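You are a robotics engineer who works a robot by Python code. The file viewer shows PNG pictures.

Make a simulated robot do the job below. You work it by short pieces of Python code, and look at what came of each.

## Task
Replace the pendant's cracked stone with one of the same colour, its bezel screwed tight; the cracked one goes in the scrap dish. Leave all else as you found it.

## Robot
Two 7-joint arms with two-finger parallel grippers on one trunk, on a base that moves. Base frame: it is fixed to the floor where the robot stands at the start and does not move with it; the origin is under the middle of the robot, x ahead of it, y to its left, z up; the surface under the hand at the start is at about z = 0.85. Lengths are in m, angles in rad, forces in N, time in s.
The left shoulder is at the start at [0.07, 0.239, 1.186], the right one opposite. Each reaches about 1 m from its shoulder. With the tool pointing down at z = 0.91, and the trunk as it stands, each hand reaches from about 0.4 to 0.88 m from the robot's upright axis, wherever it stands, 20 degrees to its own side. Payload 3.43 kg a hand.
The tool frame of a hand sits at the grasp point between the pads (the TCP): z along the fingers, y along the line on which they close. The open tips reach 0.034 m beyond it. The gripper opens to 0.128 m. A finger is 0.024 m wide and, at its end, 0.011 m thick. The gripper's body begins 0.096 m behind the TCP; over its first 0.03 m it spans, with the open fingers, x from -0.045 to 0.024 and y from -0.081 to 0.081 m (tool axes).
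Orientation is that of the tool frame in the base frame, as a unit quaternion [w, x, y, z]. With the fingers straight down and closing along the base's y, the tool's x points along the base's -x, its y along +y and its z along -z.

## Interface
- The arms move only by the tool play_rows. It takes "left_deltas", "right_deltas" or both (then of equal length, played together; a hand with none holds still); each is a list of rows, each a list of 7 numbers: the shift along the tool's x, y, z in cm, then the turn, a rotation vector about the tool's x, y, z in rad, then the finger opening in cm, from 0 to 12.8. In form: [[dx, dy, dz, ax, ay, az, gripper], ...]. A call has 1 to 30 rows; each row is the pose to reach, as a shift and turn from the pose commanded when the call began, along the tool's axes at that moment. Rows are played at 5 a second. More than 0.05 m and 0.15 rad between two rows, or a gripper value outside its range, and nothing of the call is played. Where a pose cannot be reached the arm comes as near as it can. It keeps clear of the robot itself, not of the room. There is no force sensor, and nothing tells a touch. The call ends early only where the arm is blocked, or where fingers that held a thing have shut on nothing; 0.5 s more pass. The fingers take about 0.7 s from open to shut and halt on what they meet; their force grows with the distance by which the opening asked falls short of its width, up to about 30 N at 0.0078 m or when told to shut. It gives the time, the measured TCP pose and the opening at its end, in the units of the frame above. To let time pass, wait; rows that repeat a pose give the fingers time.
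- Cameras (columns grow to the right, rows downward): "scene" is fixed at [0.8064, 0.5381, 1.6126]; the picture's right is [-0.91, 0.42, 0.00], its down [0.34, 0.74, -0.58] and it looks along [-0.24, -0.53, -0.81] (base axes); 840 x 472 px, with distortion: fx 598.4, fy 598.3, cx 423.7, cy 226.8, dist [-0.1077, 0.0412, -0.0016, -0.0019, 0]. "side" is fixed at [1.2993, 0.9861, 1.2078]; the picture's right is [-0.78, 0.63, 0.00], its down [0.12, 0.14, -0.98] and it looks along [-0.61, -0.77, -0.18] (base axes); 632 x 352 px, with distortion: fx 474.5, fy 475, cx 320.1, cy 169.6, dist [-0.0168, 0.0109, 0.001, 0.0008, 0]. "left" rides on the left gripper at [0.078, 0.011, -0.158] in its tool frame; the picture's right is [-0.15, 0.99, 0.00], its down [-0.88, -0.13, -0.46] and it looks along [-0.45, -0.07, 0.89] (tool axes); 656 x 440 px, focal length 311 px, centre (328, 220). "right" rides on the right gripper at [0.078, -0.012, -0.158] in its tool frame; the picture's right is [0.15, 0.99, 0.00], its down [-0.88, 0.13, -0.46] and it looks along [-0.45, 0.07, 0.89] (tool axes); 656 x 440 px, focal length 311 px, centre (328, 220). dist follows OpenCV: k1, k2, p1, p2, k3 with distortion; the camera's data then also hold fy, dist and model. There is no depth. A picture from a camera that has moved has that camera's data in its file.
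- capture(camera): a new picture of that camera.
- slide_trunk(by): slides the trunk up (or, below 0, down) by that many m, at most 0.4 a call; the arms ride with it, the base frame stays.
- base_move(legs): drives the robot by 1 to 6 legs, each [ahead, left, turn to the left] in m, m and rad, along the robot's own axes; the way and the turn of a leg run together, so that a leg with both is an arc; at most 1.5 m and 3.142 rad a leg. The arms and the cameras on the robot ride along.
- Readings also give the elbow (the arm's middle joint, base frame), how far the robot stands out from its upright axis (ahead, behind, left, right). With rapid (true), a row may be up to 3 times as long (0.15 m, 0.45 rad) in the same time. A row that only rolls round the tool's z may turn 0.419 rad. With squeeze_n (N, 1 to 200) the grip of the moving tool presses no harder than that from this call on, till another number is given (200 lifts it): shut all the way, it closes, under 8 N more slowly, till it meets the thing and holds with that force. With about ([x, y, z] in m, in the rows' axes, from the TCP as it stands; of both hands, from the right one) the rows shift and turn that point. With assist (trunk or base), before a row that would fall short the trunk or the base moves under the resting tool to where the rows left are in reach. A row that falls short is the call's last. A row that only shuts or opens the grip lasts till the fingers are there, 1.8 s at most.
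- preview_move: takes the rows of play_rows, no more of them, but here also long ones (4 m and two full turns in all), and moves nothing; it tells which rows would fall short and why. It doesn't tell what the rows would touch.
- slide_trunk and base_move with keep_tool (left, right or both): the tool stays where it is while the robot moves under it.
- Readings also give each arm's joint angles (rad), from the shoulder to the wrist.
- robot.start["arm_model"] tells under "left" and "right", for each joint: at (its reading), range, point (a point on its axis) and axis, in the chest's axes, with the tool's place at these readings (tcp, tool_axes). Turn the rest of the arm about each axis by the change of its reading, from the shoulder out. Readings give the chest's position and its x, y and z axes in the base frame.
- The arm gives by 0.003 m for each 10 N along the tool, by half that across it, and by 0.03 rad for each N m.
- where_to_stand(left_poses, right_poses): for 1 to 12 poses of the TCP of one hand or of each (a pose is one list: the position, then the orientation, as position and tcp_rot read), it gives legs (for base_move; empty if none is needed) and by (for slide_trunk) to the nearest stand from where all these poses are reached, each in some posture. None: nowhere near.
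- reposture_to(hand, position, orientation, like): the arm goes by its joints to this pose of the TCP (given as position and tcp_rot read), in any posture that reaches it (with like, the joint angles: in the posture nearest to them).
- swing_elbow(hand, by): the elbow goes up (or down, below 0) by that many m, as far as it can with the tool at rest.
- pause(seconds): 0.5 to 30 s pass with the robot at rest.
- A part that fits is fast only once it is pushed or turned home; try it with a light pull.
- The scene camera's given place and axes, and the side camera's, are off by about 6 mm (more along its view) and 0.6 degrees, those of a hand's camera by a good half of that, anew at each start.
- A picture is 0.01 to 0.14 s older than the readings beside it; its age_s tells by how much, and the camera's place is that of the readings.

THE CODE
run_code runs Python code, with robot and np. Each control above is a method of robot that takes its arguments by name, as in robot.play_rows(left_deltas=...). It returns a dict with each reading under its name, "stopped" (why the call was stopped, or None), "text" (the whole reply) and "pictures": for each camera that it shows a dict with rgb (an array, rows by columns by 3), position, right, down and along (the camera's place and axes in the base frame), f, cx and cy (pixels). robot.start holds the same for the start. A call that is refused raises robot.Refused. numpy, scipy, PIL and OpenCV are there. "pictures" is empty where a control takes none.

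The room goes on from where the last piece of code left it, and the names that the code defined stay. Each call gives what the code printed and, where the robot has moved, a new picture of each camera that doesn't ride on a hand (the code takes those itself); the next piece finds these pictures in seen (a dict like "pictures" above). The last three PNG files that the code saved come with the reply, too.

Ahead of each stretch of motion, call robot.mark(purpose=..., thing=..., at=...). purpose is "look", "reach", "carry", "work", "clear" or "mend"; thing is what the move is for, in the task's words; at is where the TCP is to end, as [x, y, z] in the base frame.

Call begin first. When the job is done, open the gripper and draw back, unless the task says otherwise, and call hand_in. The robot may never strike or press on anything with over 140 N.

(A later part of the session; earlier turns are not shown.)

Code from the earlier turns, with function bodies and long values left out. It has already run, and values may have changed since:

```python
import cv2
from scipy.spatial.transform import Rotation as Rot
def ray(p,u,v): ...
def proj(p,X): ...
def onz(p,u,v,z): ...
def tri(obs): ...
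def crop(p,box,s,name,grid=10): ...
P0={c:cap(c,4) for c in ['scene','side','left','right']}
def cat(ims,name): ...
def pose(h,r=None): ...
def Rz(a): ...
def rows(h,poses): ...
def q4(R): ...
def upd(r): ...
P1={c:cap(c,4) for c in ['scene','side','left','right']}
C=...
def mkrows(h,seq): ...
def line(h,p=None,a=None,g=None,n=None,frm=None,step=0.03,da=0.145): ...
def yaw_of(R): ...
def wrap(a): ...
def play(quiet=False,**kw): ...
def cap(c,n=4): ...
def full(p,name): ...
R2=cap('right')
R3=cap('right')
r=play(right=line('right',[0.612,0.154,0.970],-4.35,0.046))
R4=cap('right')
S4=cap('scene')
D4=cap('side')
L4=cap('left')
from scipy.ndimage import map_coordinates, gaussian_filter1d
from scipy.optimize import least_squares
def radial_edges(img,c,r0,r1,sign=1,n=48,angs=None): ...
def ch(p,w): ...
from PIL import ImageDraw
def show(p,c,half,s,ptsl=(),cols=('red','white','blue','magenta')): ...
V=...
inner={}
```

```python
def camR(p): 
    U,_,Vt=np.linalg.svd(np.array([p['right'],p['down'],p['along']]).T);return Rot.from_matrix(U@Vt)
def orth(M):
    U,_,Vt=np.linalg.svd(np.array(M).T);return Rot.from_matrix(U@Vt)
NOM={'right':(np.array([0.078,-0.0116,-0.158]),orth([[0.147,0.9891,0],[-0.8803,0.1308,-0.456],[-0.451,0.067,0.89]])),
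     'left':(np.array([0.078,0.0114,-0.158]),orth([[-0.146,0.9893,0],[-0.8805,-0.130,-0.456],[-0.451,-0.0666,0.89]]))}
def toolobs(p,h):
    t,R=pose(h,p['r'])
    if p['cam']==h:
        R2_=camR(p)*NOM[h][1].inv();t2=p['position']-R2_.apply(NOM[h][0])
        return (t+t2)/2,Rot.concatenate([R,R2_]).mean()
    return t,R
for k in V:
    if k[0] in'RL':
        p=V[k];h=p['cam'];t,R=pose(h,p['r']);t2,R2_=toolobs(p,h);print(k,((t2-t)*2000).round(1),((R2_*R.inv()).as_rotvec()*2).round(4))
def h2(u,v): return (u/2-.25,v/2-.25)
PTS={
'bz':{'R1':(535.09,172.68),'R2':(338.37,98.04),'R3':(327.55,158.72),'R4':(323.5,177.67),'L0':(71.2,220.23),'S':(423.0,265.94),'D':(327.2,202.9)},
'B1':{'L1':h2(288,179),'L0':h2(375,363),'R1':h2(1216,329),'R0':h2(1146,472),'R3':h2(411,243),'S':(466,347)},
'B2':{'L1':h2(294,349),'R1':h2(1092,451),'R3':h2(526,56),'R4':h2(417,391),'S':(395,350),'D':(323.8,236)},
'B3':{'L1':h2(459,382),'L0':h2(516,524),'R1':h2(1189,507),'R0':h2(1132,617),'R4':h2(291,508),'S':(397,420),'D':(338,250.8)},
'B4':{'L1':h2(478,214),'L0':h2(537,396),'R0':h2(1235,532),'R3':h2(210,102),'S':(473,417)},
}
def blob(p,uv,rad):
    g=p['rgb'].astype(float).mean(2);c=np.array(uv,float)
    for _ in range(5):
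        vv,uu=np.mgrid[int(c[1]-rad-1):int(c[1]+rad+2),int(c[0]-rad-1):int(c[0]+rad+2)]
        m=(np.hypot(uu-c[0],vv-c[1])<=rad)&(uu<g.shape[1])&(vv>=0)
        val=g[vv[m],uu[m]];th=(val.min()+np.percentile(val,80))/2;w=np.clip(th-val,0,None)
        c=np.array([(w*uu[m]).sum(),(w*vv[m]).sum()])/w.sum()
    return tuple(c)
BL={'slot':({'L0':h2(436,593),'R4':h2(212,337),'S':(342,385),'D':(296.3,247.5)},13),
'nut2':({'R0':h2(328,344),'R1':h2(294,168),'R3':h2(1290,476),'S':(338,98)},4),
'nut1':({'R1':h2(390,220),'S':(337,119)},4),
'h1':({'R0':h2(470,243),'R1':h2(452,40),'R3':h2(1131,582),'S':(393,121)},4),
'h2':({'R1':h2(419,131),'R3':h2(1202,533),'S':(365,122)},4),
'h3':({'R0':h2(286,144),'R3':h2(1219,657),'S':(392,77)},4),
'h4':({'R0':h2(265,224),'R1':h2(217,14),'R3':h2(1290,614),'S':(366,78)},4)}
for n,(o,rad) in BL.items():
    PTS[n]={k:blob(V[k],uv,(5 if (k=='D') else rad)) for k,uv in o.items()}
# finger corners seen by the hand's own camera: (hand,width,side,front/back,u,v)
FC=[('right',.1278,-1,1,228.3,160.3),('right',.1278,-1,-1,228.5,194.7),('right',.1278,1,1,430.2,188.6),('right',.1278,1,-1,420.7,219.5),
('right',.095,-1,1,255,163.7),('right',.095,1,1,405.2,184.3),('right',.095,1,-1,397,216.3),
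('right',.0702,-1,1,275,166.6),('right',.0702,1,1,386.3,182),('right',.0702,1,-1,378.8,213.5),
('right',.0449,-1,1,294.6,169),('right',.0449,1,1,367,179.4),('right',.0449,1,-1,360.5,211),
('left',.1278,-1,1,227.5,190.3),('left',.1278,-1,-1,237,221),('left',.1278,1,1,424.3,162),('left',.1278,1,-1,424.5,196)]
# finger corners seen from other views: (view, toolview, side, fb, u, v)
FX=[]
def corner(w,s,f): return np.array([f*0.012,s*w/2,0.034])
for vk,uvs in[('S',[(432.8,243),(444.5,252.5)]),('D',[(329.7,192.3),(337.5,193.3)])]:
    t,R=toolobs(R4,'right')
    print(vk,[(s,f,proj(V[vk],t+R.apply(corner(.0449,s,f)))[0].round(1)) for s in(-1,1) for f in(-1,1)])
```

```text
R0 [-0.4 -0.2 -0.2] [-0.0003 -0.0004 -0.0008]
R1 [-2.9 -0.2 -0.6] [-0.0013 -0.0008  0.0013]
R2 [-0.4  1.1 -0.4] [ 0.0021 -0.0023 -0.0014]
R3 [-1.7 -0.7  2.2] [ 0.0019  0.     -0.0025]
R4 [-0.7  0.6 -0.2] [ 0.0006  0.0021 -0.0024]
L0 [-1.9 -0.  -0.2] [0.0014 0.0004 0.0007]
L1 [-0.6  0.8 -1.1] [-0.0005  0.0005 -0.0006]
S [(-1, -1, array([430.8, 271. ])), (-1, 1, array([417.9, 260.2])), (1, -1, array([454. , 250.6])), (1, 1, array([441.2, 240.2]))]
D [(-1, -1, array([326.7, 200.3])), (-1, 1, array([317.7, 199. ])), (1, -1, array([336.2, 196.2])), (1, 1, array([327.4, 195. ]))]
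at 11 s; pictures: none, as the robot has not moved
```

```python
FX=[('S','R4',1,1,432.8,243),('S','R4',1,-1,444.5,252.5),('D','R4',1,1,329.7,192.3),('D','R4',1,-1,337.8,193.4),
    ('D','R0',-1,1,293,134.6),('D','L0',-1,1,411.5,173.4),('D','L0',-1,-1,403.5,174.9)]
def projc(p,t,R,X):
    c=R.inv().apply(np.atleast_2d(X)-t);x=c[:,0]/c[:,2];y=c[:,1]/c[:,2]
    if 'dist' in p:
        k1,k2,p1,p2,_=p['dist'];r2=x*x+y*y;d=1+k1*r2+k2*r2*r2
        x,y=x*d+2*p1*x*y+p2*(r2+2*x*x),y*d+p1*(r2+2*y*y)+2*p2*x*y
    return np.stack([p['cx']-.5+p['f']*x,p['cy']-.5+p.get('fy',p['f'])*y],1)
def solve(verbose=True):
    global MOUNT,TOOL,CAM,XP
    vk=list(V);pk=list(PTS)
    X0=np.array([tri([(V[k],*uv) for k,uv in PTS[n].items()])[0] for n in pk])
    base={k:(toolobs(V[k],V[k]['cam']) if k[0] in 'RL' else (V[k]['position'],camR(V[k]))) for k in vk}
    def unpack(x):
        M={h:(NOM[h][0]+x[6*i:6*i+3]*.002,Rot.from_rotvec(x[6*i+3:6*i+6]*.005)*NOM[h][1]) for i,h in enumerate(['left','right'])}
        T={};K={}
        for i,k in enumerate(vk):
            d=x[12+6*i:18+6*i];t,R=base[k]
            if k[0] in'RL':
                t=t+d[:3]*.0006;R=Rot.from_rotvec(d[3:]*.0012)*R;T[k]=(t,R);m=M[V[k]['cam']];K[k]=(t+R.apply(m[0]),R*m[1])
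            else: K[k]=(t+d[:3]*.007,Rot.from_rotvec(d[3:]*.01)*R)
        return M,T,K,X0+x[12+6*len(vk):].reshape(-1,3)*.002
    def res(x,det=False):
        M,T,K,X=unpack(x);out=[];lab=[]
        for k in vk:
            idx=[i for i,n in enumerate(pk) if k in PTS[n]]
            if not idx: continue
            e=projc(V[k],*K[k],X[idx])-np.array([PTS[pk[i]][k] for i in idx])
            for i,ee in zip(idx,e):
                s=1.0 if pk[i][0]=='B' else 0.2 if pk[i].startswith('bz') else .4
                out.append(ee/s);lab.append((k,pk[i],ee.round(2)))
        for h,w,s,f,u,v in FC:
            e=projc(P0[h],*M[h],corner(w,s,f))[0]-(u,v);out.append(e/.5);lab.append((h,w,s,f,e.round(2)))
        for k,tk,s,f,u,v in FX:
            t,R=T[tk];w=V[tk]['r'][V[tk]['cam']+'_width']
            e=projc(V[k],*K[k],t+R.apply(corner(w,s,f)))[0]-(u,v);out.append(e/.4);lab.append((k,tk,s,f,e.round(2)))
        if det: return lab
        return np.concatenate(out+[x[:12+6*len(vk)]])
    s=least_squares(res,np.zeros(12+6*len(vk)+3*len(pk)),loss='soft_l1',f_scale=2)
    MOUNT,TOOL,CAM,X=unpack(s.x);XP=dict(zip(pk,X))
    if verbose:
        for l in res(s.x,True):
            if np.abs(l[-1]).max()>0.7 or 'bz' in l[:2]: print(l)
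        print('mount',s.x[:12].round(2));print({k:s.x[12+6*i:18+6*i].round(1).tolist() for i,k in enumerate(vk)})
        print({k:v.round(4).tolist() for k,v in XP.items()})
    return s
s=solve()
t,R=TOOL['R4'];print('tool',t,(R*Rz(-4.35).inv()).as_rotvec(),'tip',t+R.apply([0,0,.034]),'bezel in tool',R.inv().apply(XP['bz']-t))
```

```text
('R0', 'B1', array([0.  , 2.06]))
('R0', 'B3', array([-0.1 ,  0.78]))
('R0', 'B4', array([ 0.3 , -1.45]))
('R0', 'nut2', array([-0.15, -9.32]))
('R1', 'bz', array([ 0.1 , -0.05]))
('R1', 'B1', array([-1.1 , -0.03]))
('R1', 'B2', array([-0.88, -1.42]))
('R1', 'nut2', array([ 2.41, -0.15]))
('R2', 'bz', array([-0.04, -0.01]))
('R3', 'bz', array([ 0.09, -0.03]))
('R3', 'B1', array([-0.77,  0.73]))
('R3', 'B2', array([-1.43,  0.19]))
('R3', 'nut2', array([2.03, 0.61]))
('R4', 'bz', array([ 0.01, -0.04]))
('R4', 'B2', array([-1.61, -0.1 ]))
('R4', 'B3', array([-1.51,  0.12]))
('L0', 'bz', array([0.03, 0.11]))
('L0', 'B3', array([ 0.26, -0.97]))
('L0', 'B4', array([ 0.93, -1.48]))
('L1', 'B1', array([ 0.4 , -0.86]))
('L1', 'B4', array([-0.48,  2.35]))
('S', 'bz', array([0.08, 0.03]))
('S', 'B1', array([-0.88, -0.4 ]))
('S', 'B2', array([ 0.18, -1.1 ]))
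('S', 'B3', array([ 0.96, -1.48]))
('S', 'B4', array([-0.9 , -0.84]))
('S', 'nut2', array([-5.02, 14.22]))
('S', 'h2', array([ 0.53, -7.37]))
('D', 'bz', array([0.01, 0.05]))
('D', 'B2', array([-0.82,  0.79]))
('D', 'B3', array([-0.16,  1.37]))
('right', 0.1278, -1, -1, array([0.28, 1.06]))
('right', 0.1278, 1, 1, array([ 0.16, -1.39]))
('right', 0.1278, 1, -1, array([-0.59,  0.74]))
('right', 0.095, 1, -1, array([-0.62,  0.9 ]))
('right', 0.0702, 1, 1, array([ 0.05, -0.74]))
('right', 0.0702, 1, -1, array([-0.51,  1.39]))
('right', 0.0449, -1, 1, array([1.32, 0.04]))
('right', 0.0449, 1, 1, array([-0.24, -0.79]))
('right', 0.0449, 1, -1, array([-0.81,  1.51]))
('left', 0.1278, -1, 1, array([-0.13, -0.94]))
('S', 'R4', 1, 1, array([-0.85, -0.6 ]))
mount [-0.38  0.71  0.76  0.67 -0.19  0.16 -1.89  0.13  2.57  0.08  0.35  1.49]
{'R0': [-0.5, -0.3, 0.1, 0.0, 0.6, -0.3], 'R1': [0.7, 0.5, -0.6, 0.1, -0.2, 1.4], 'R2': [-0.9, 0.0, -0.0, 0.0, 0.2, 0.1], 'R3': [-0.5, 0.1, 0.8, -0.3, -0.1, -0.4], 'R4': [0.9, 0.1, 0.1, 0.2, -0.4, -0.5], 'L0': [0.2, -0.1, -0.3, -0.2, 0.0, 0.2], 'L1': [0.1, -0.3, 0.1, -0.1, -0.0, -0.1], 'S': [-0.8, -0.4, -0.1, 0.7, 1.4, 0.6], 'D': [0.5, -0.3, 0.0, 0.6, -0.1, 0.2]}
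{'bz': [0.6145, 0.1515, 0.9189], 'B1': [0.6034, 0.2641, 0.8735], 'B2': [0.6895, 0.2286, 0.8726], 'B3': [0.723, 0.3164, 0.8719], 'B4': [0.6368, 0.3513, 0.8698], 'slot': [0.7722, 0.2455, 0.8726], 'nut2': [0.5983, -0.2972, 0.8071], 'nut1': [0.6119, -0.2205, 0.8625], 'h1': [0.5186, -0.1869, 0.8586], 'h2': [0.5639, -0.2024, 0.8602], 'h3': [0.4795, -0.285, 0.8582], 'h4': [0.5243, -0.302, 0.859]}
tool [0.61010851 0.15235476 0.97225555] [-0.00663291  0.00066784 -0.00432457] tip [0.61008532 0.15212929 0.93825631] bezel in tool [ 0.00206467 -0.00400572  0.05333842]
at 11 s; pictures: none, as the robot has not moved
```

```python
PTS['nut1']['R0']=PTS['nut2'].pop('R0');PTS['h2'].pop('S')
def corner(w,s,f): return np.array([f*0.0113,s*w/2,0.034])
PTS['bail']={'R1':(544.4,153.2),'R2':(317.6,83.8),'R3':(312.9,174.2),'R4':(341.7,193),'L0':(76,199.3),'L1':(10.7,99.8),'S':(437.6,269.2)}
s=solve()
t,R=TOOL['R4'];print('tool',t,(R*Rz(-4.35).inv()).as_rotvec(),'tip',t+R.apply([0,0,.034]),'bezel in tool',R.inv().apply(XP['bz']-t))
def circ(c,r,dz=0,n=40):
    a=np.linspace(0,2*np.pi,n,endpoint=False);return np.array(c)+np.stack([r*np.cos(a),r*np.sin(a),a*0+dz],1)
B=XP['bz']
def ov(k,half,s,cs):
    return show(V[k],projc(V[k],*CAM[k],B-[0,0,.005])[0],half,s,[projc(V[k],*CAM[k],c) for c in cs])
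cs=[circ(B,.0155),circ(B,.0155,-.009),circ(B,.026,-.0135)]
cat([ov('L0',35,11,cs),ov('L1',40,10,cs)],'a.png')
cat([ov('S',25,15,cs),ov('D',16,24,cs)],'b.png')
```

```text
('R0', 'B1', array([-0.26,  1.78]))
('R0', 'B4', array([ 0.14, -1.67]))
('R0', 'nut1', array([23.76,  1.52]))
('R0', 'h1', array([ 0.02, -1.09]))
('R1', 'bz', array([ 0.16, -0.  ]))
('R1', 'B1', array([-0.88,  0.01]))
('R1', 'B2', array([-0.76, -1.47]))
('R1', 'nut2', array([ 0.46, -1.9 ]))
('R1', 'nut1', array([-18.9 , -14.86]))
('R1', 'h1', array([0.11, 1.02]))
('R2', 'bz', array([-0.11, -0.08]))
('R3', 'bz', array([ 0.1 , -0.02]))
('R3', 'B1', array([-0.91,  0.56]))
('R3', 'B2', array([-1.56,  0.09]))
('R3', 'B4', array([-0.75,  0.11]))
('R4', 'bz', array([ 0.03, -0.15]))
('R4', 'B2', array([-1.7 , -0.18]))
('R4', 'B3', array([-1.74,  0.18]))
('L0', 'bz', array([0.06, 0.17]))
('L0', 'B3', array([ 0.48, -0.93]))
('L0', 'B4', array([ 1.06, -1.58]))
('L1', 'B1', array([ 0.02, -1.2 ]))
('L1', 'B4', array([-0.78,  1.84]))
('S', 'bz', array([0.12, 0.01]))
('S', 'B1', array([-1.15, -0.22]))
('S', 'B2', array([ 0.05, -1.05]))
('S', 'B3', array([ 0.66, -1.55]))
('S', 'B4', array([-1.27, -0.75]))
('S', 'nut2', array([-4.58, 13.7 ]))
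('D', 'bz', array([0.02, 0.05]))
('D', 'B2', array([-0.81,  0.95]))
('D', 'B3', array([-0.16,  1.41]))
('right', 0.0449, -1, 1, array([1.19, 0.61]))
('left', 0.1278, 1, 1, array([0.05, 0.73]))
mount [-0.66  0.66  0.81  0.6   0.28  0.08 -2.07  0.11  2.75  0.15  0.29  1.08]
{'R0': [0.2, 0.3, 0.2, 0.1, -0.1, 0.4], 'R1': [0.0, 0.3, -0.5, 0.2, 0.2, 0.4], 'R2': [-1.0, 0.3, -0.2, 0.1, 0.2, 0.1], 'R3': [-0.2, -0.0, 1.1, -0.3, -0.1, -0.5], 'R4': [0.8, -0.4, -0.2, 0.2, -0.4, -0.6], 'L0': [-0.2, -0.3, 0.1, -0.5, 0.2, 0.1], 'L1': [0.3, -0.2, -0.4, 0.2, -0.1, 0.1], 'S': [-0.8, -0.6, 0.1, 1.1, 1.6, 1.0], 'D': [0.4, -0.1, -0.1, 0.7, 0.1, 0.4]}
{'bz': [0.6143, 0.1513, 0.9188], 'B1': [0.603, 0.2641, 0.8733], 'B2': [0.6892, 0.2288, 0.8721], 'B3': [0.7226, 0.3166, 0.8717], 'B4': [0.6362, 0.3514, 0.8697], 'slot': [0.7717, 0.2458, 0.8722], 'nut2': [0.5974, -0.3024, 0.8014], 'nut1': [0.6048, -0.2575, 0.8235], 'h1': [0.5193, -0.1868, 0.8587], 'h2': [0.5639, -0.2025, 0.8606], 'h3': [0.481, -0.2841, 0.8588], 'h4': [0.5251, -0.3015, 0.8594], 'bail': [0.5951, 0.1588, 0.9087]}
tool [0.60999279 0.15202658 0.97211942] [-0.00669596  0.00066759 -0.00443918] tip [0.60996958 0.15179897 0.93812019] bezel in tool [ 0.00186127 -0.0039703   0.05334352]
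at 11 s; pictures: a.png, b.png
```

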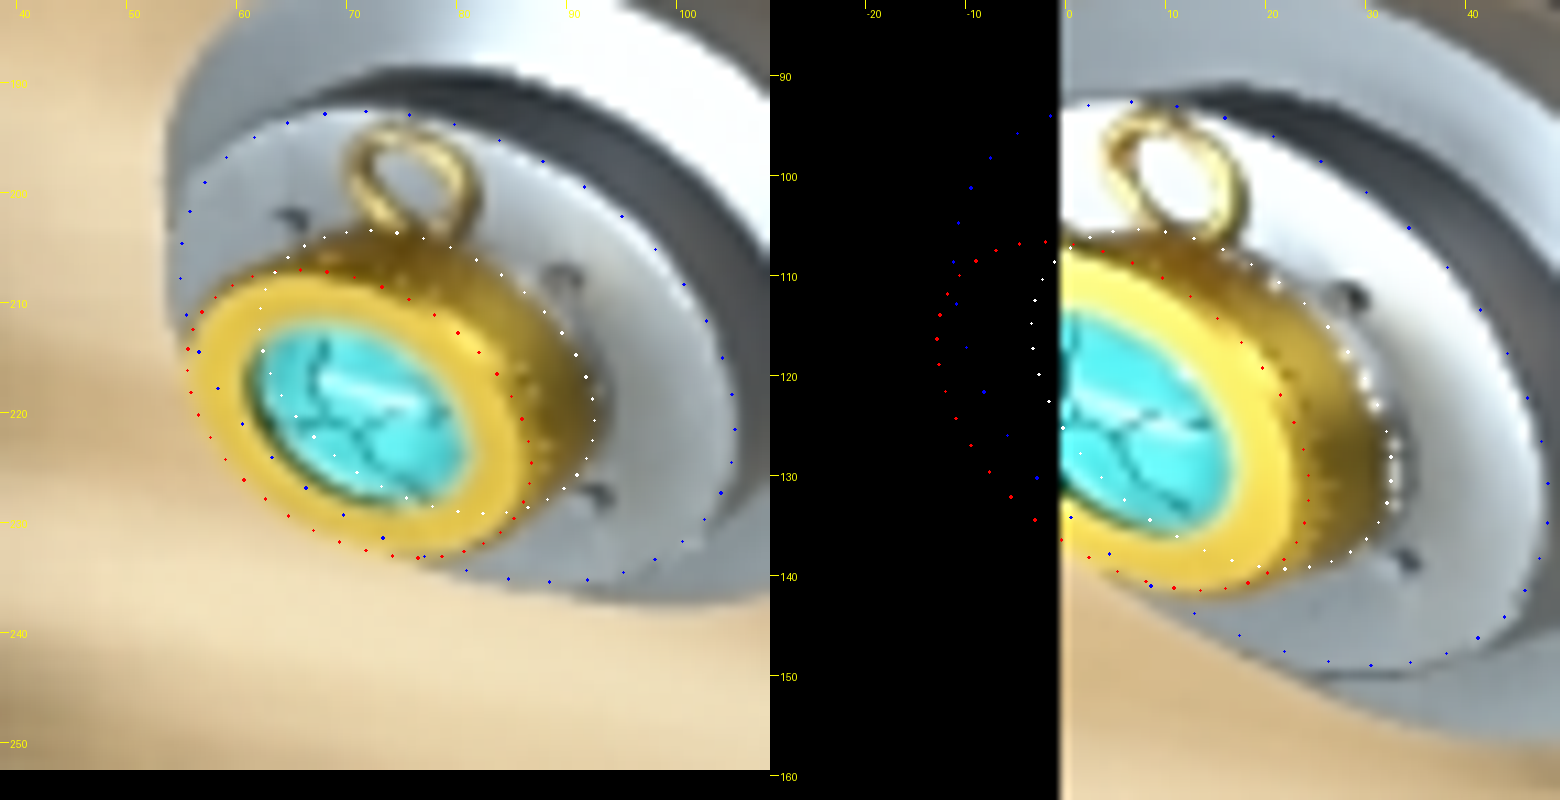

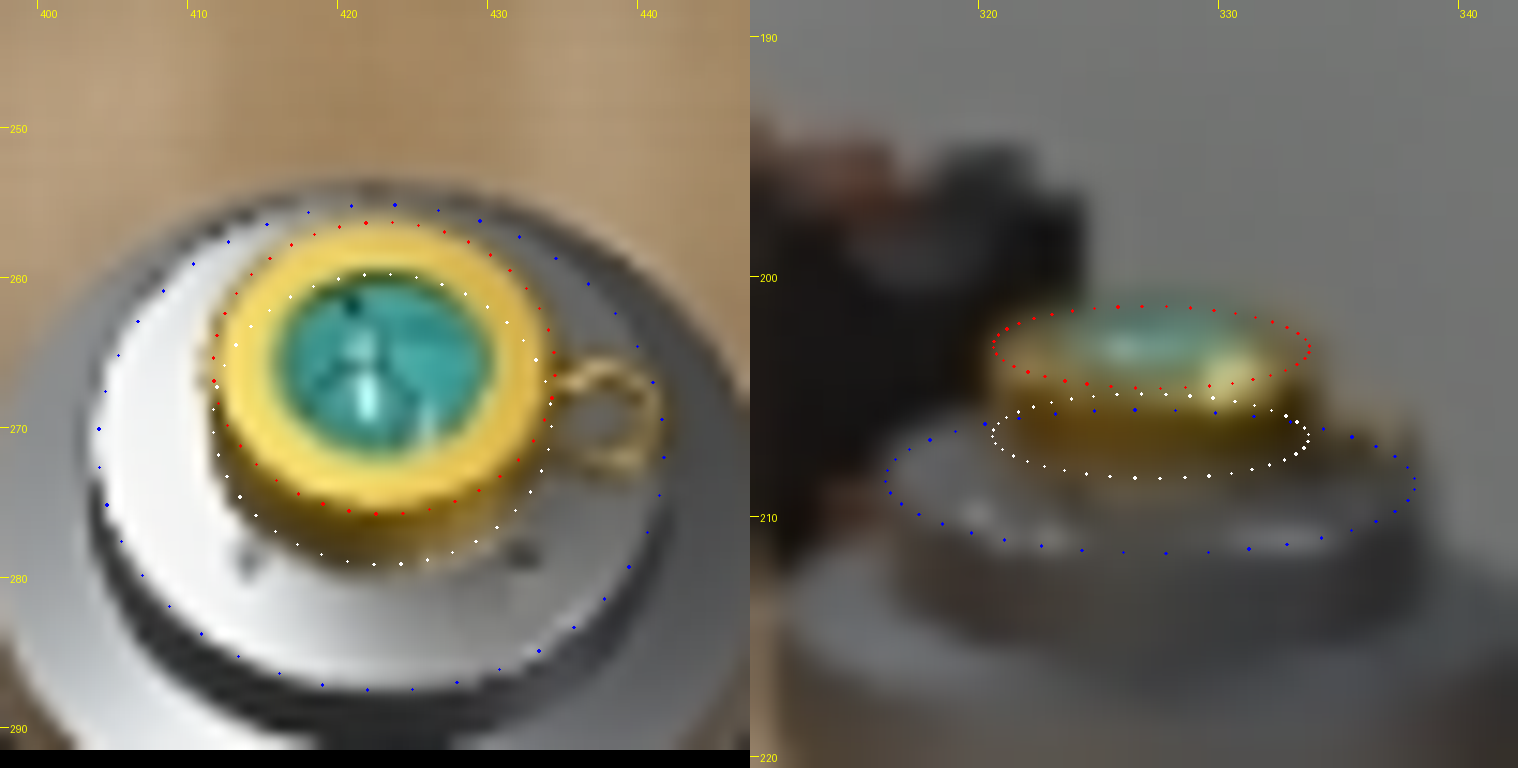

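```python
PTS.pop('nut1');PTS.pop('nut2')
s=solve(False);B=XP['bz'].copy();t,R=TOOL['R4'];tip=t+R.apply([0,0,.034]);print(B,tip)
d=B-[0,0,.0055]-tip;print(d)
p1=C['right']['p']+d
robot.mark(purpose='reach',thing='bezel',at=[*map(float,B+[0,0,.0285])])
seq=[(C['right']['p']+d*[.7,.7,.35],-4.45,.045),(C['right']['p']+d*[1,1,.75],-4.55,.045),(p1,-4.60,.045)]
r=play(right=seq)
R5=cap('right');S5=cap('scene');D5=cap('side');L5=cap('left')
def intool(h,uv,z):
    t,R=MOUNT[h];d=R.apply([(uv[0]-327.5)/311.2,(uv[1]-219.5)/311.2,1]);return t+d*(z-t[2])/d[2]
def bez(p,c=(328,200),r0=10,r1=20):
    for _ in range(2):
        e=radial_edges(ch(p,[1,0,-1]),c,r0,r1);el=cv2.fitEllipse(e.astype(np.float32));c=el[0]
    return el,e
def fitcirc(h,e,z):
    X=np.array([intool(h,uv,z) for uv in e])[:,:2]
    s=least_squares(lambda x:(np.linalg.norm(X-x[:2],axis=1)-x[2])*1e4,[*X.mean(0),.01],loss='soft_l1');return s.x
el,e=bez(R5);print(el,fitcirc('right',e,.0285)*1000,fitcirc('right',inner['R4'],.0533)*1000)
cat([show(R5,(328,195),55,7,[e]),crop(L5,(0,60,110,180),7,None)],'a.png')
cat([crop(S5,(380,210,470,320),7,None),crop(D5,(295,170,365,240),11,None)],'b.png')
```

```text
[0.61441331 0.15130757 0.91897306] [0.61001829 0.15182352 0.93806431]
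[ 0.00439502 -0.00051595 -0.02459125]
right t 11.8 cmd [0.6164 0.1535 0.9454] -4.6 err mm [-0.7 -1.   1.5] rot err [-0.004  0.004  0.001] w 0.0449 q [2.162, -0.251, -2.297, 1.604, -0.794, 0.834, 2.77] trunk [-0.666, 0.274]
((329.2152404785156, 194.5084228515625), (27.46075439453125, 30.092639923095703), 87.09204864501953) [-0.22644924  0.24014369  9.36814457] [ 1.55519546 -3.9619058   9.36322837]
at 12 s; pictures: scene, side, a.png, b.png
```

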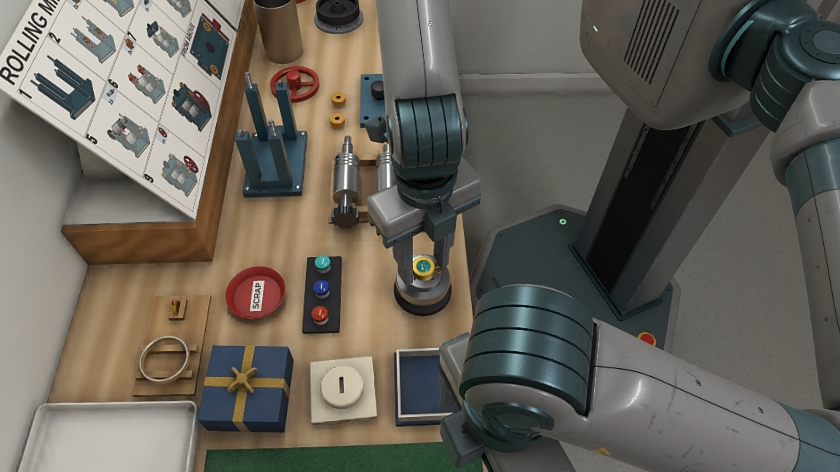

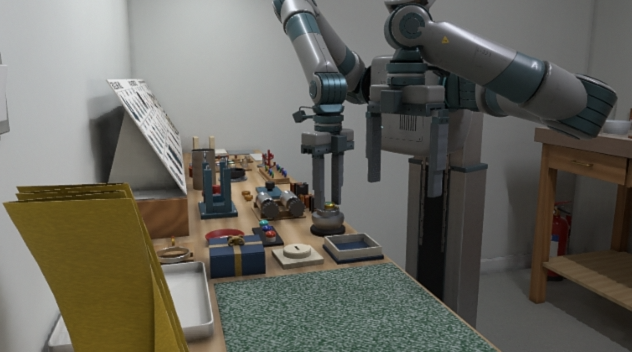

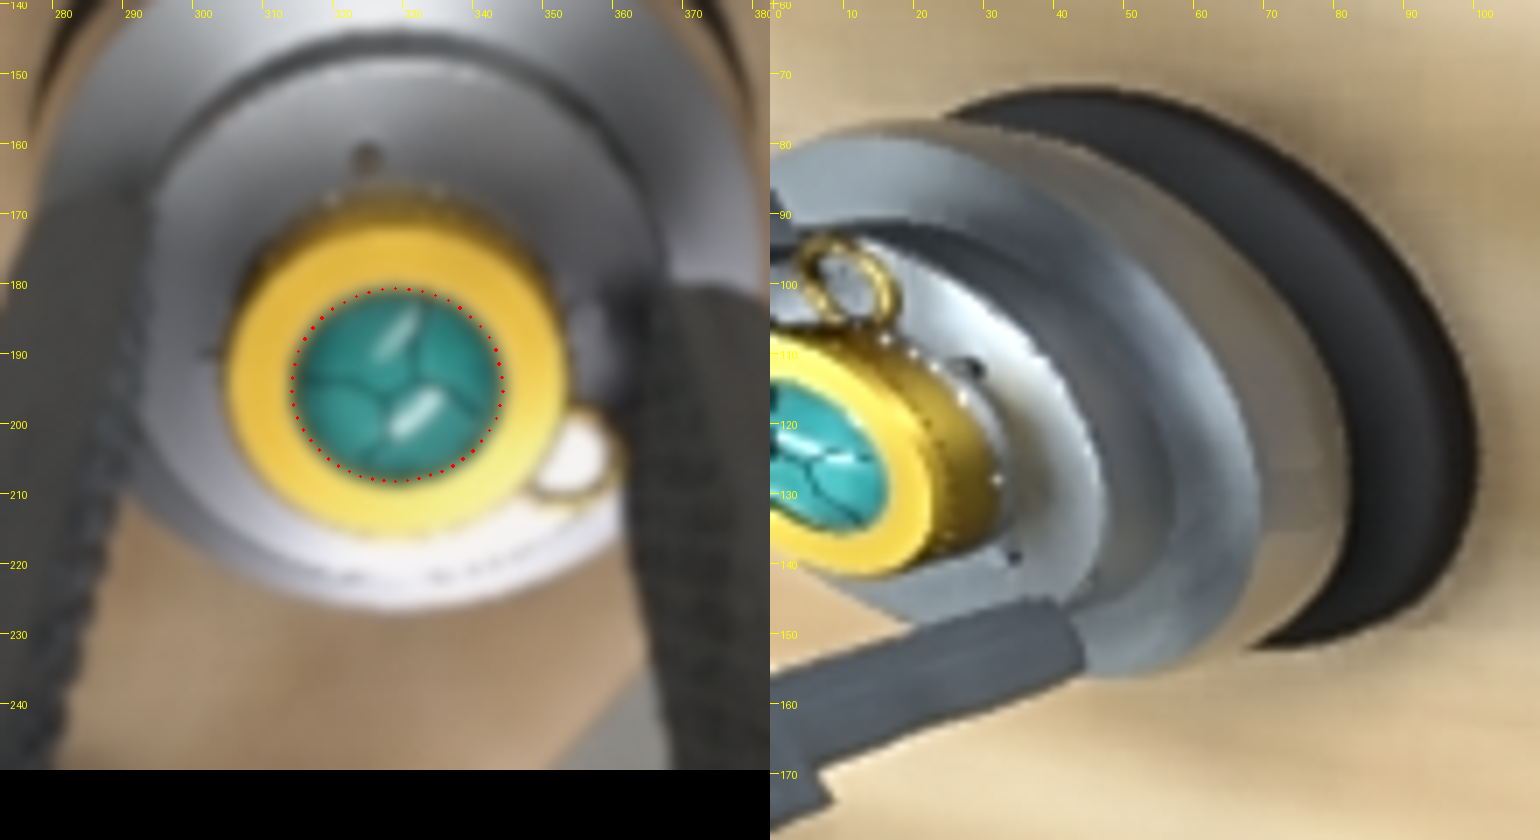

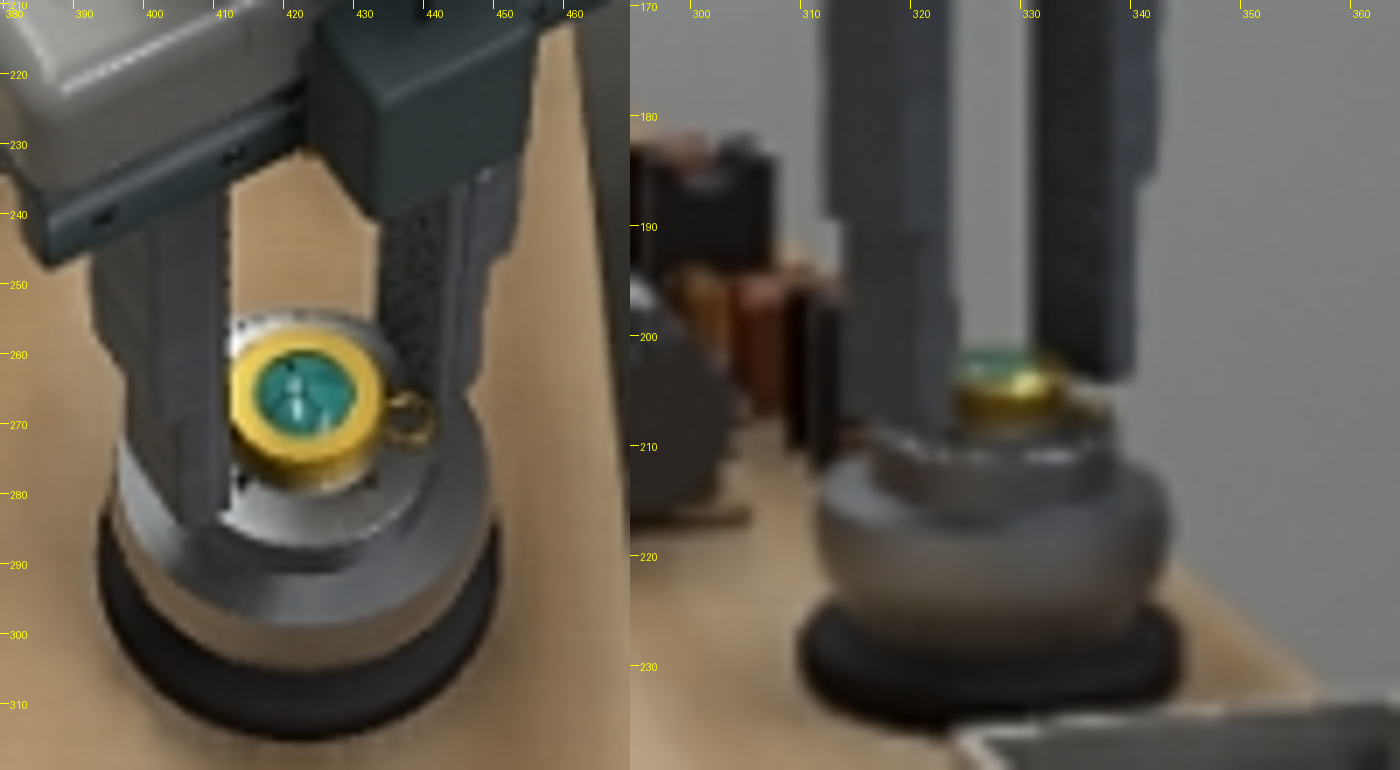

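```python
PB=C['right']['p'].copy();A0=C['right']['a']
robot.mark(purpose='work',thing='bezel',at=[*map(float,B+[0,0,.0285])])
seq=[(PB,A0,0.0),(PB,A0+.15,0.0),(PB,A0+.40,0.0)]
r=play(right=seq)
def look(z=.0285):
    global Rn,Sn,Dn,Ln
    Rn=cap('right');Sn=cap('scene');Dn=cap('side');Ln=cap('left')
    try:
        el,e=bez(Rn);print(np.round(el[0],2),np.round(el[1],2),(fitcirc('right',e,z)*1000).round(2))
    except Exception as ex: e=[];print(ex)
    t,R=toolobs(Rn,'right');print('obs-cmd',((t-C['right']['p'])*1000).round(1))
    cat([show(Rn,(328,195),55,7,[e]),crop(Ln,(0,60,110,180),7,None)],'a.png')
    cat([crop(Sn,(380,210,470,320),7,None),crop(Dn,(295,170,365,240),11,None)],'b.png')
    return Rn,Sn,Dn,Ln
K6=look()
```

```text
right t 13.4 cmd [0.6164 0.1535 0.9454] -4.2 err mm [-1.  -1.5  1.4] rot err [-0.003  0.002 -0.   ] w 0.0307 q [2.079, -0.187, -2.19, 1.607, -0.967, 0.93, 2.48] trunk [-0.666, 0.274]
[328.89 195.14] [26.45 29.4 ] [-0.67  0.1   9.1 ]
obs-cmd [-1.8 -1.4  1.2]
at 13 s; pictures: scene, side, a.png, b.png
```

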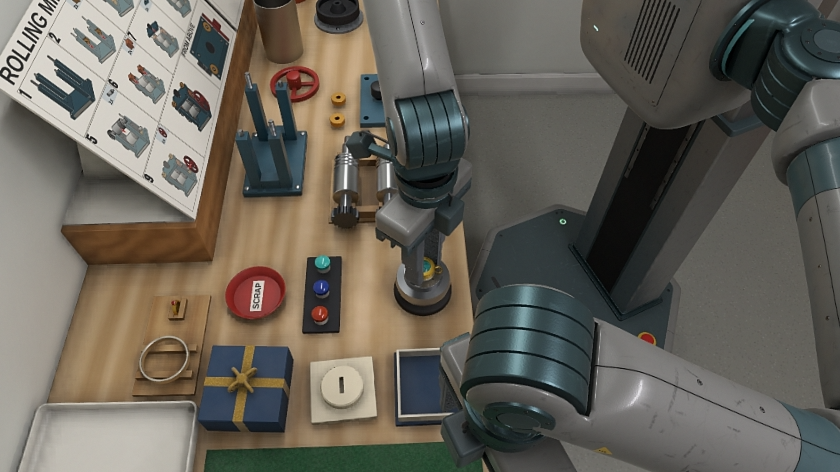

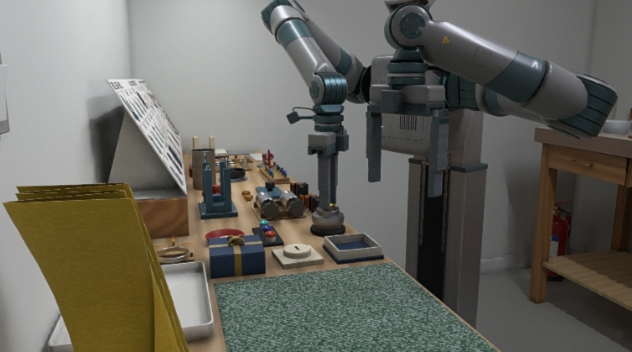

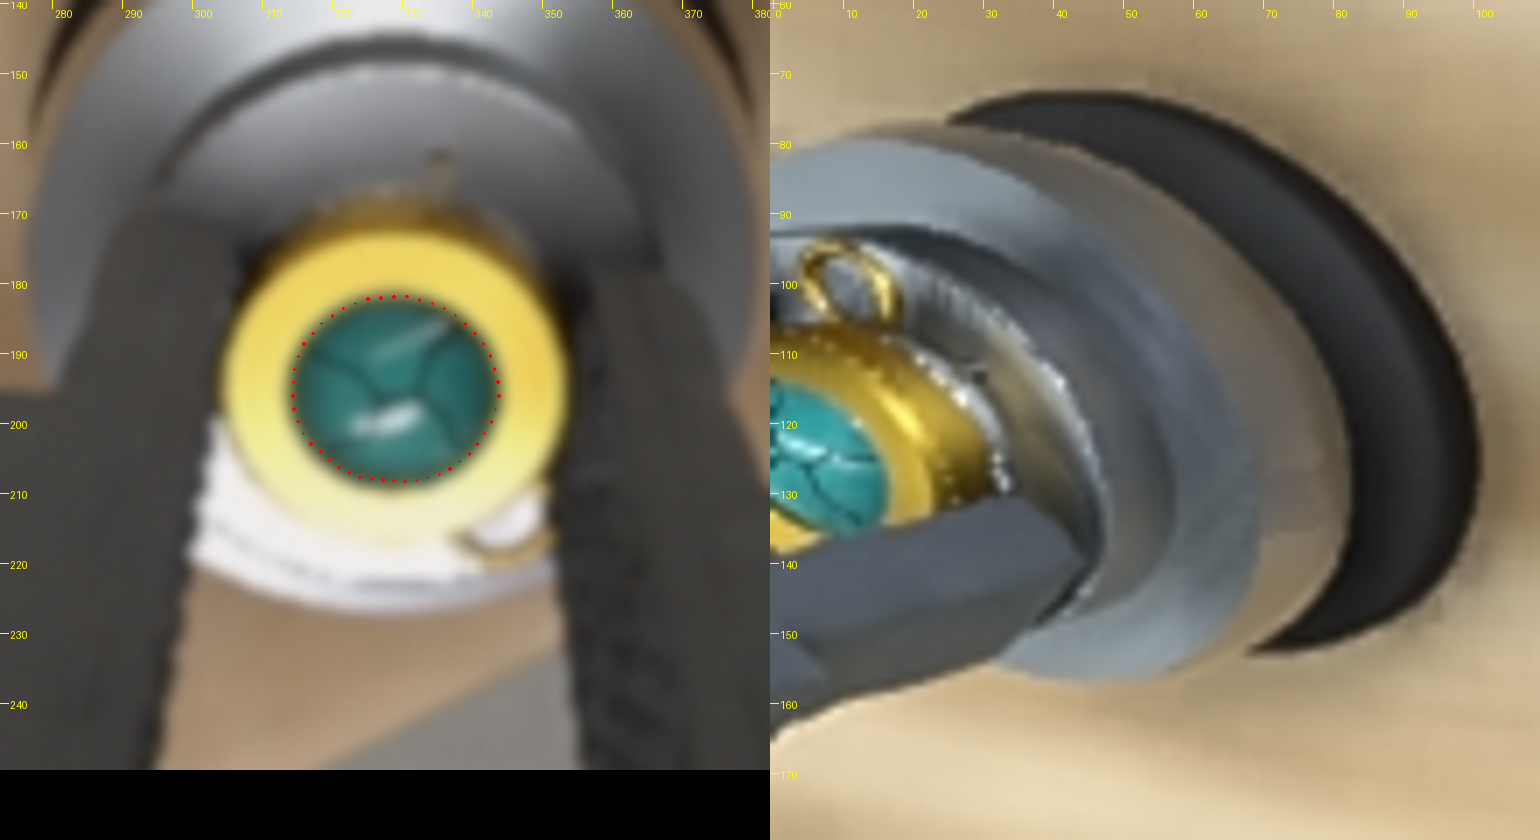

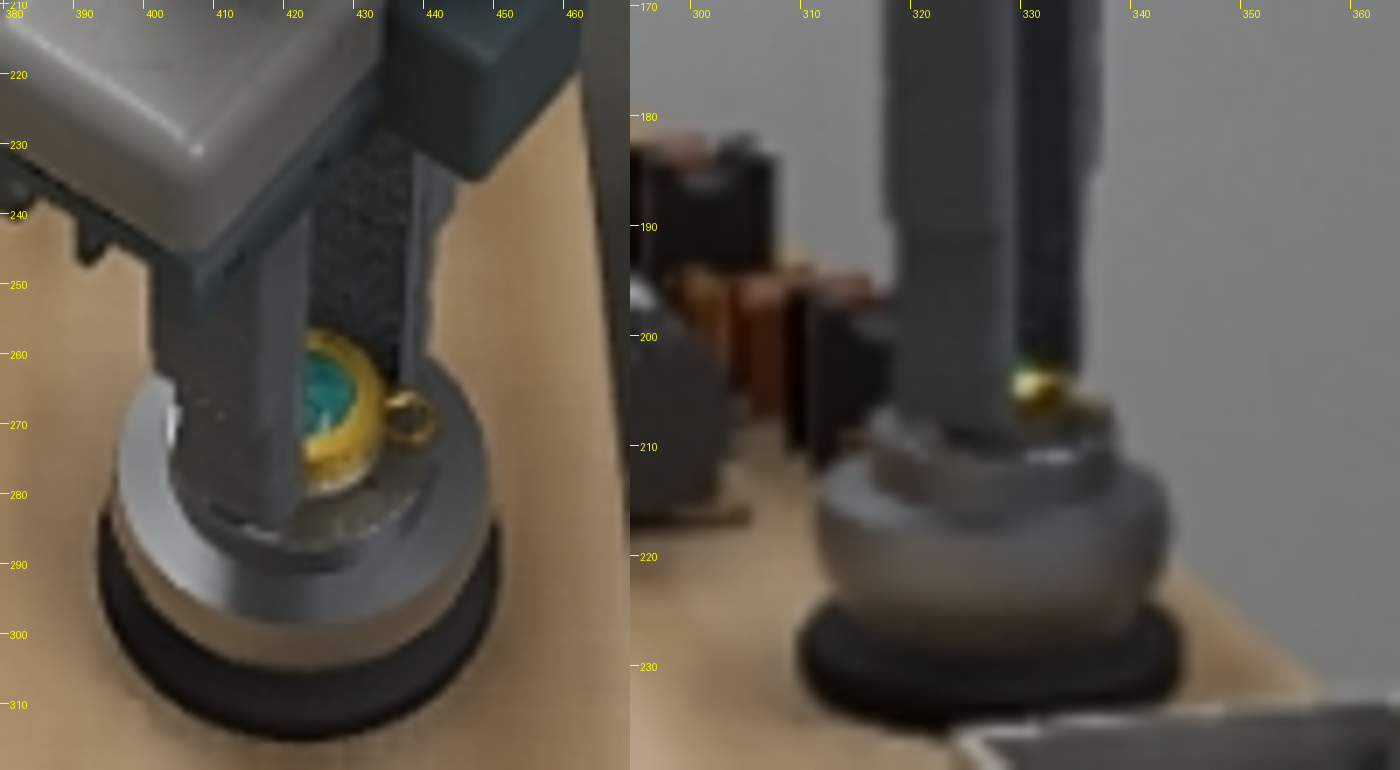

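```python
def screw(h,a,z,g=0.0,da=0.38,**kw):
    p=C[h]['p'].copy();p[2]=z
    try: return play(**{h:line(h,p,a,g,da=da)},**kw)
    except robot.Refused as ex:
        print('refused',ex); return play(**{h:line(h,p,a,g)},**kw)
r=screw('right',A0+np.pi,PB[2]+0.001)
print([l for l in r['text'].split('\n') if 'allow' in l])
K7=look()
```

```text
right t 15.6 cmd [0.6164 0.1535 0.9464] -1.458 err mm [-1.2 -1.4  0.7] rot err [ 0.001 -0.001  0.006] w 0.0307 q [1.824, -0.056, -1.874, 1.616, -1.325, 1.246, -0.098] trunk [-0.666, 0.274]
["right joints allow a turn about the tool's z of: [3.491, -2.793]"]
[328.75 195.4 ] [27.98 30.92] [-0.86  0.05  9.61]
obs-cmd [-1.9 -2.1  1.1]
at 16 s; pictures: scene, side, a.png, b.png
```

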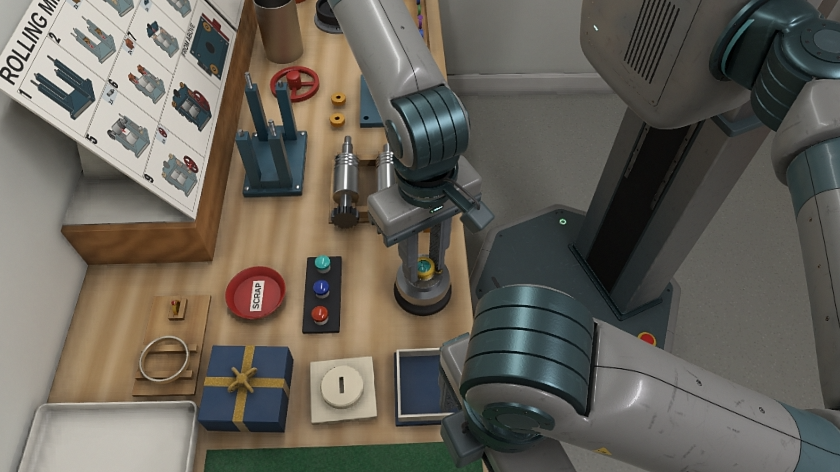

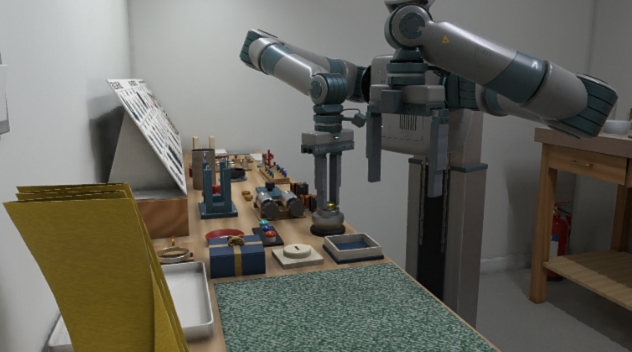

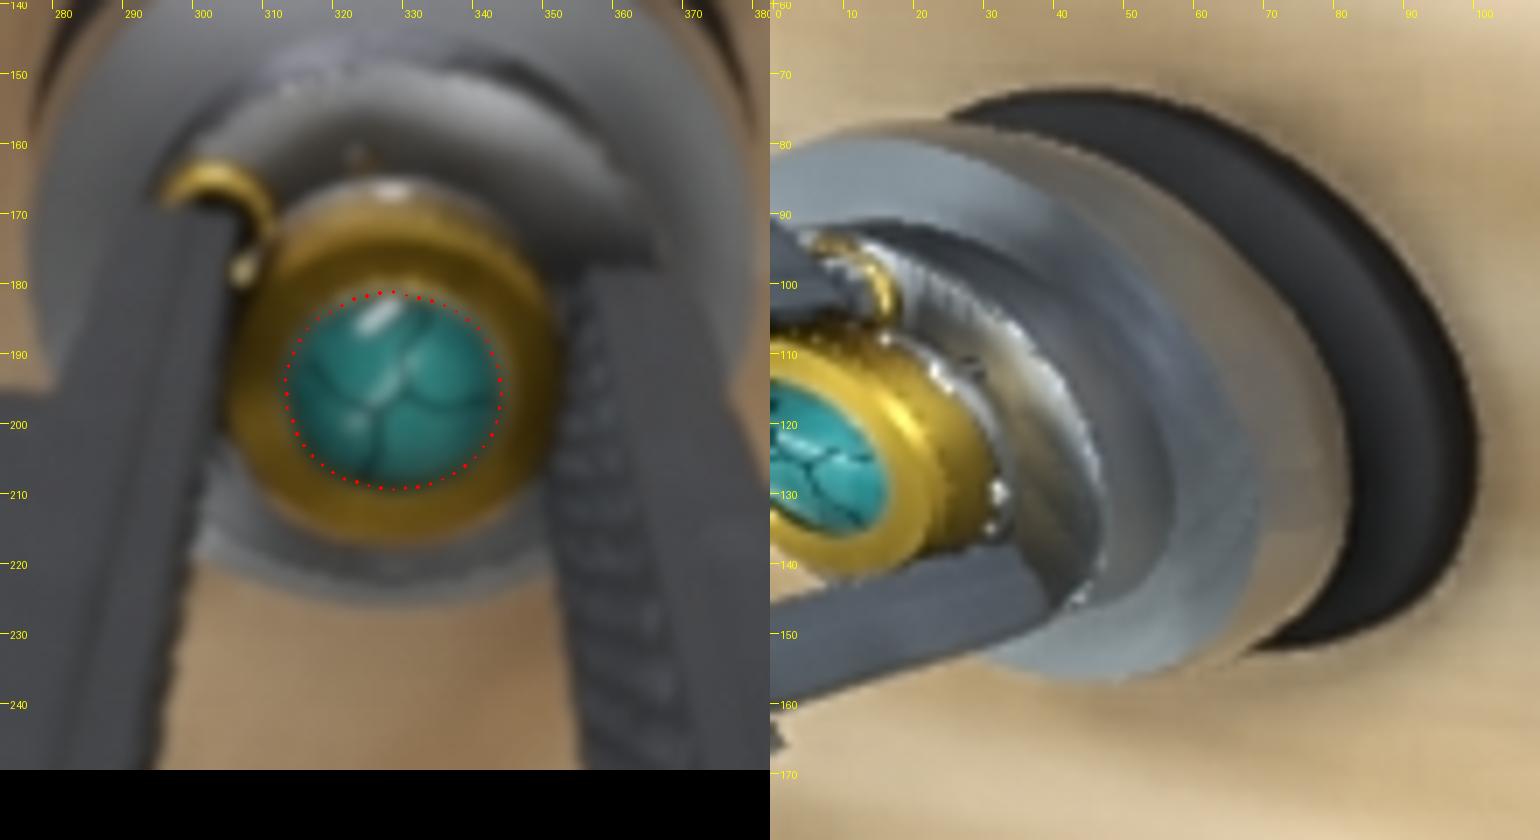

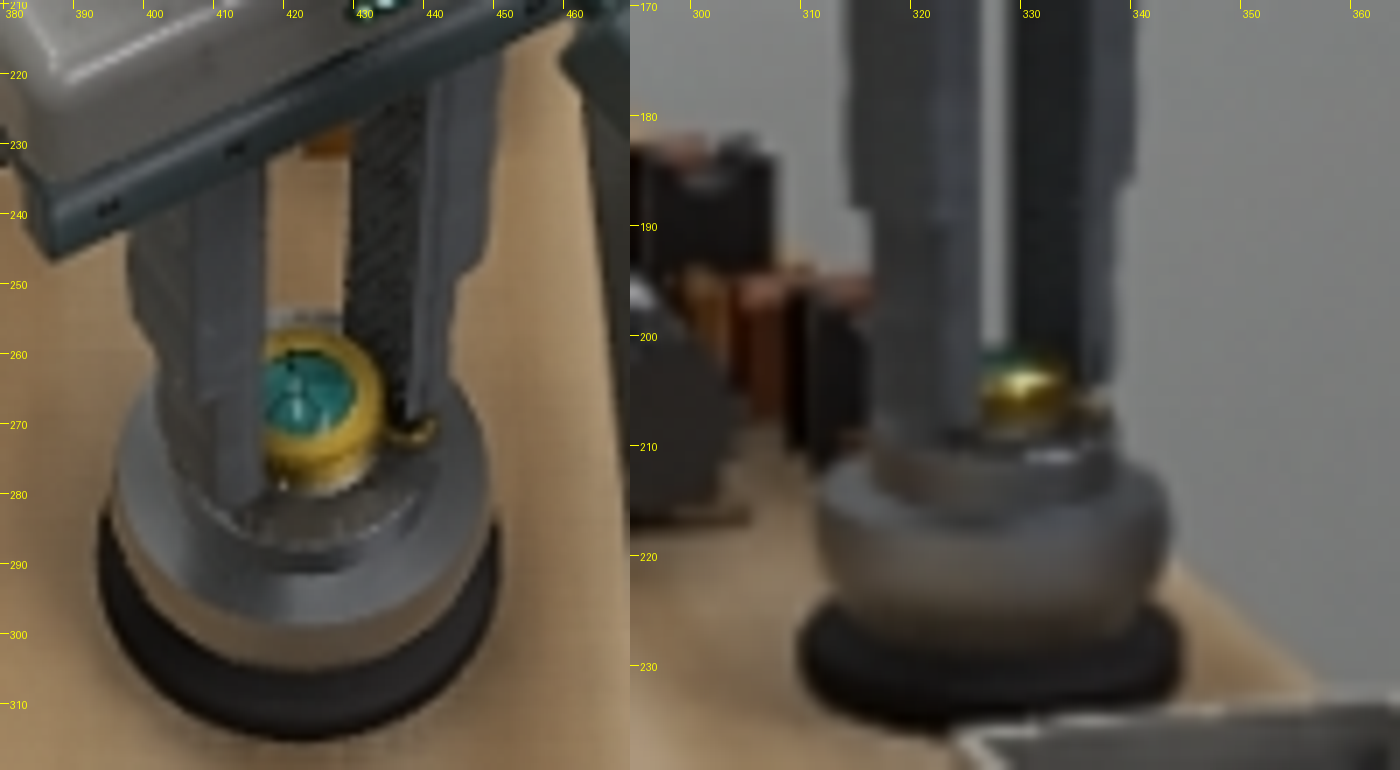

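```python
seq=line('right',PB+[0,0,.0017],A0+5.85,0.0,da=.38)
seq.append((PB+[0,0,.0035],A0+5.85,0.0))
r=play(right=seq)
print([l for l in r['text'].split('\n') if 'allow' in l])
K8=look()
cat([crop(k,(0,95,45,150),9,None) for k in(L5,K6[3],K7[3],K8[3])],'c.png')
```

```text
right t 17.6 cmd [0.6164 0.1535 0.9489] 1.25 err mm [-1.  -3.  -0.4] rot err [-0.001  0.004 -0.   ] w 0.0307 q [1.693, -0.028, -1.716, 1.607, -1.45, 1.419, -2.775] trunk [-0.666, 0.274]
["right joints allow a turn about the tool's z of: [6.109, -0.175]"]
[328.91 195.23] [27.96 30.43] [-0.76  0.11  9.51]
obs-cmd [-1.7 -2.4 -1.5]
at 18 s; pictures: scene, side, a.png, b.png, c.png
```

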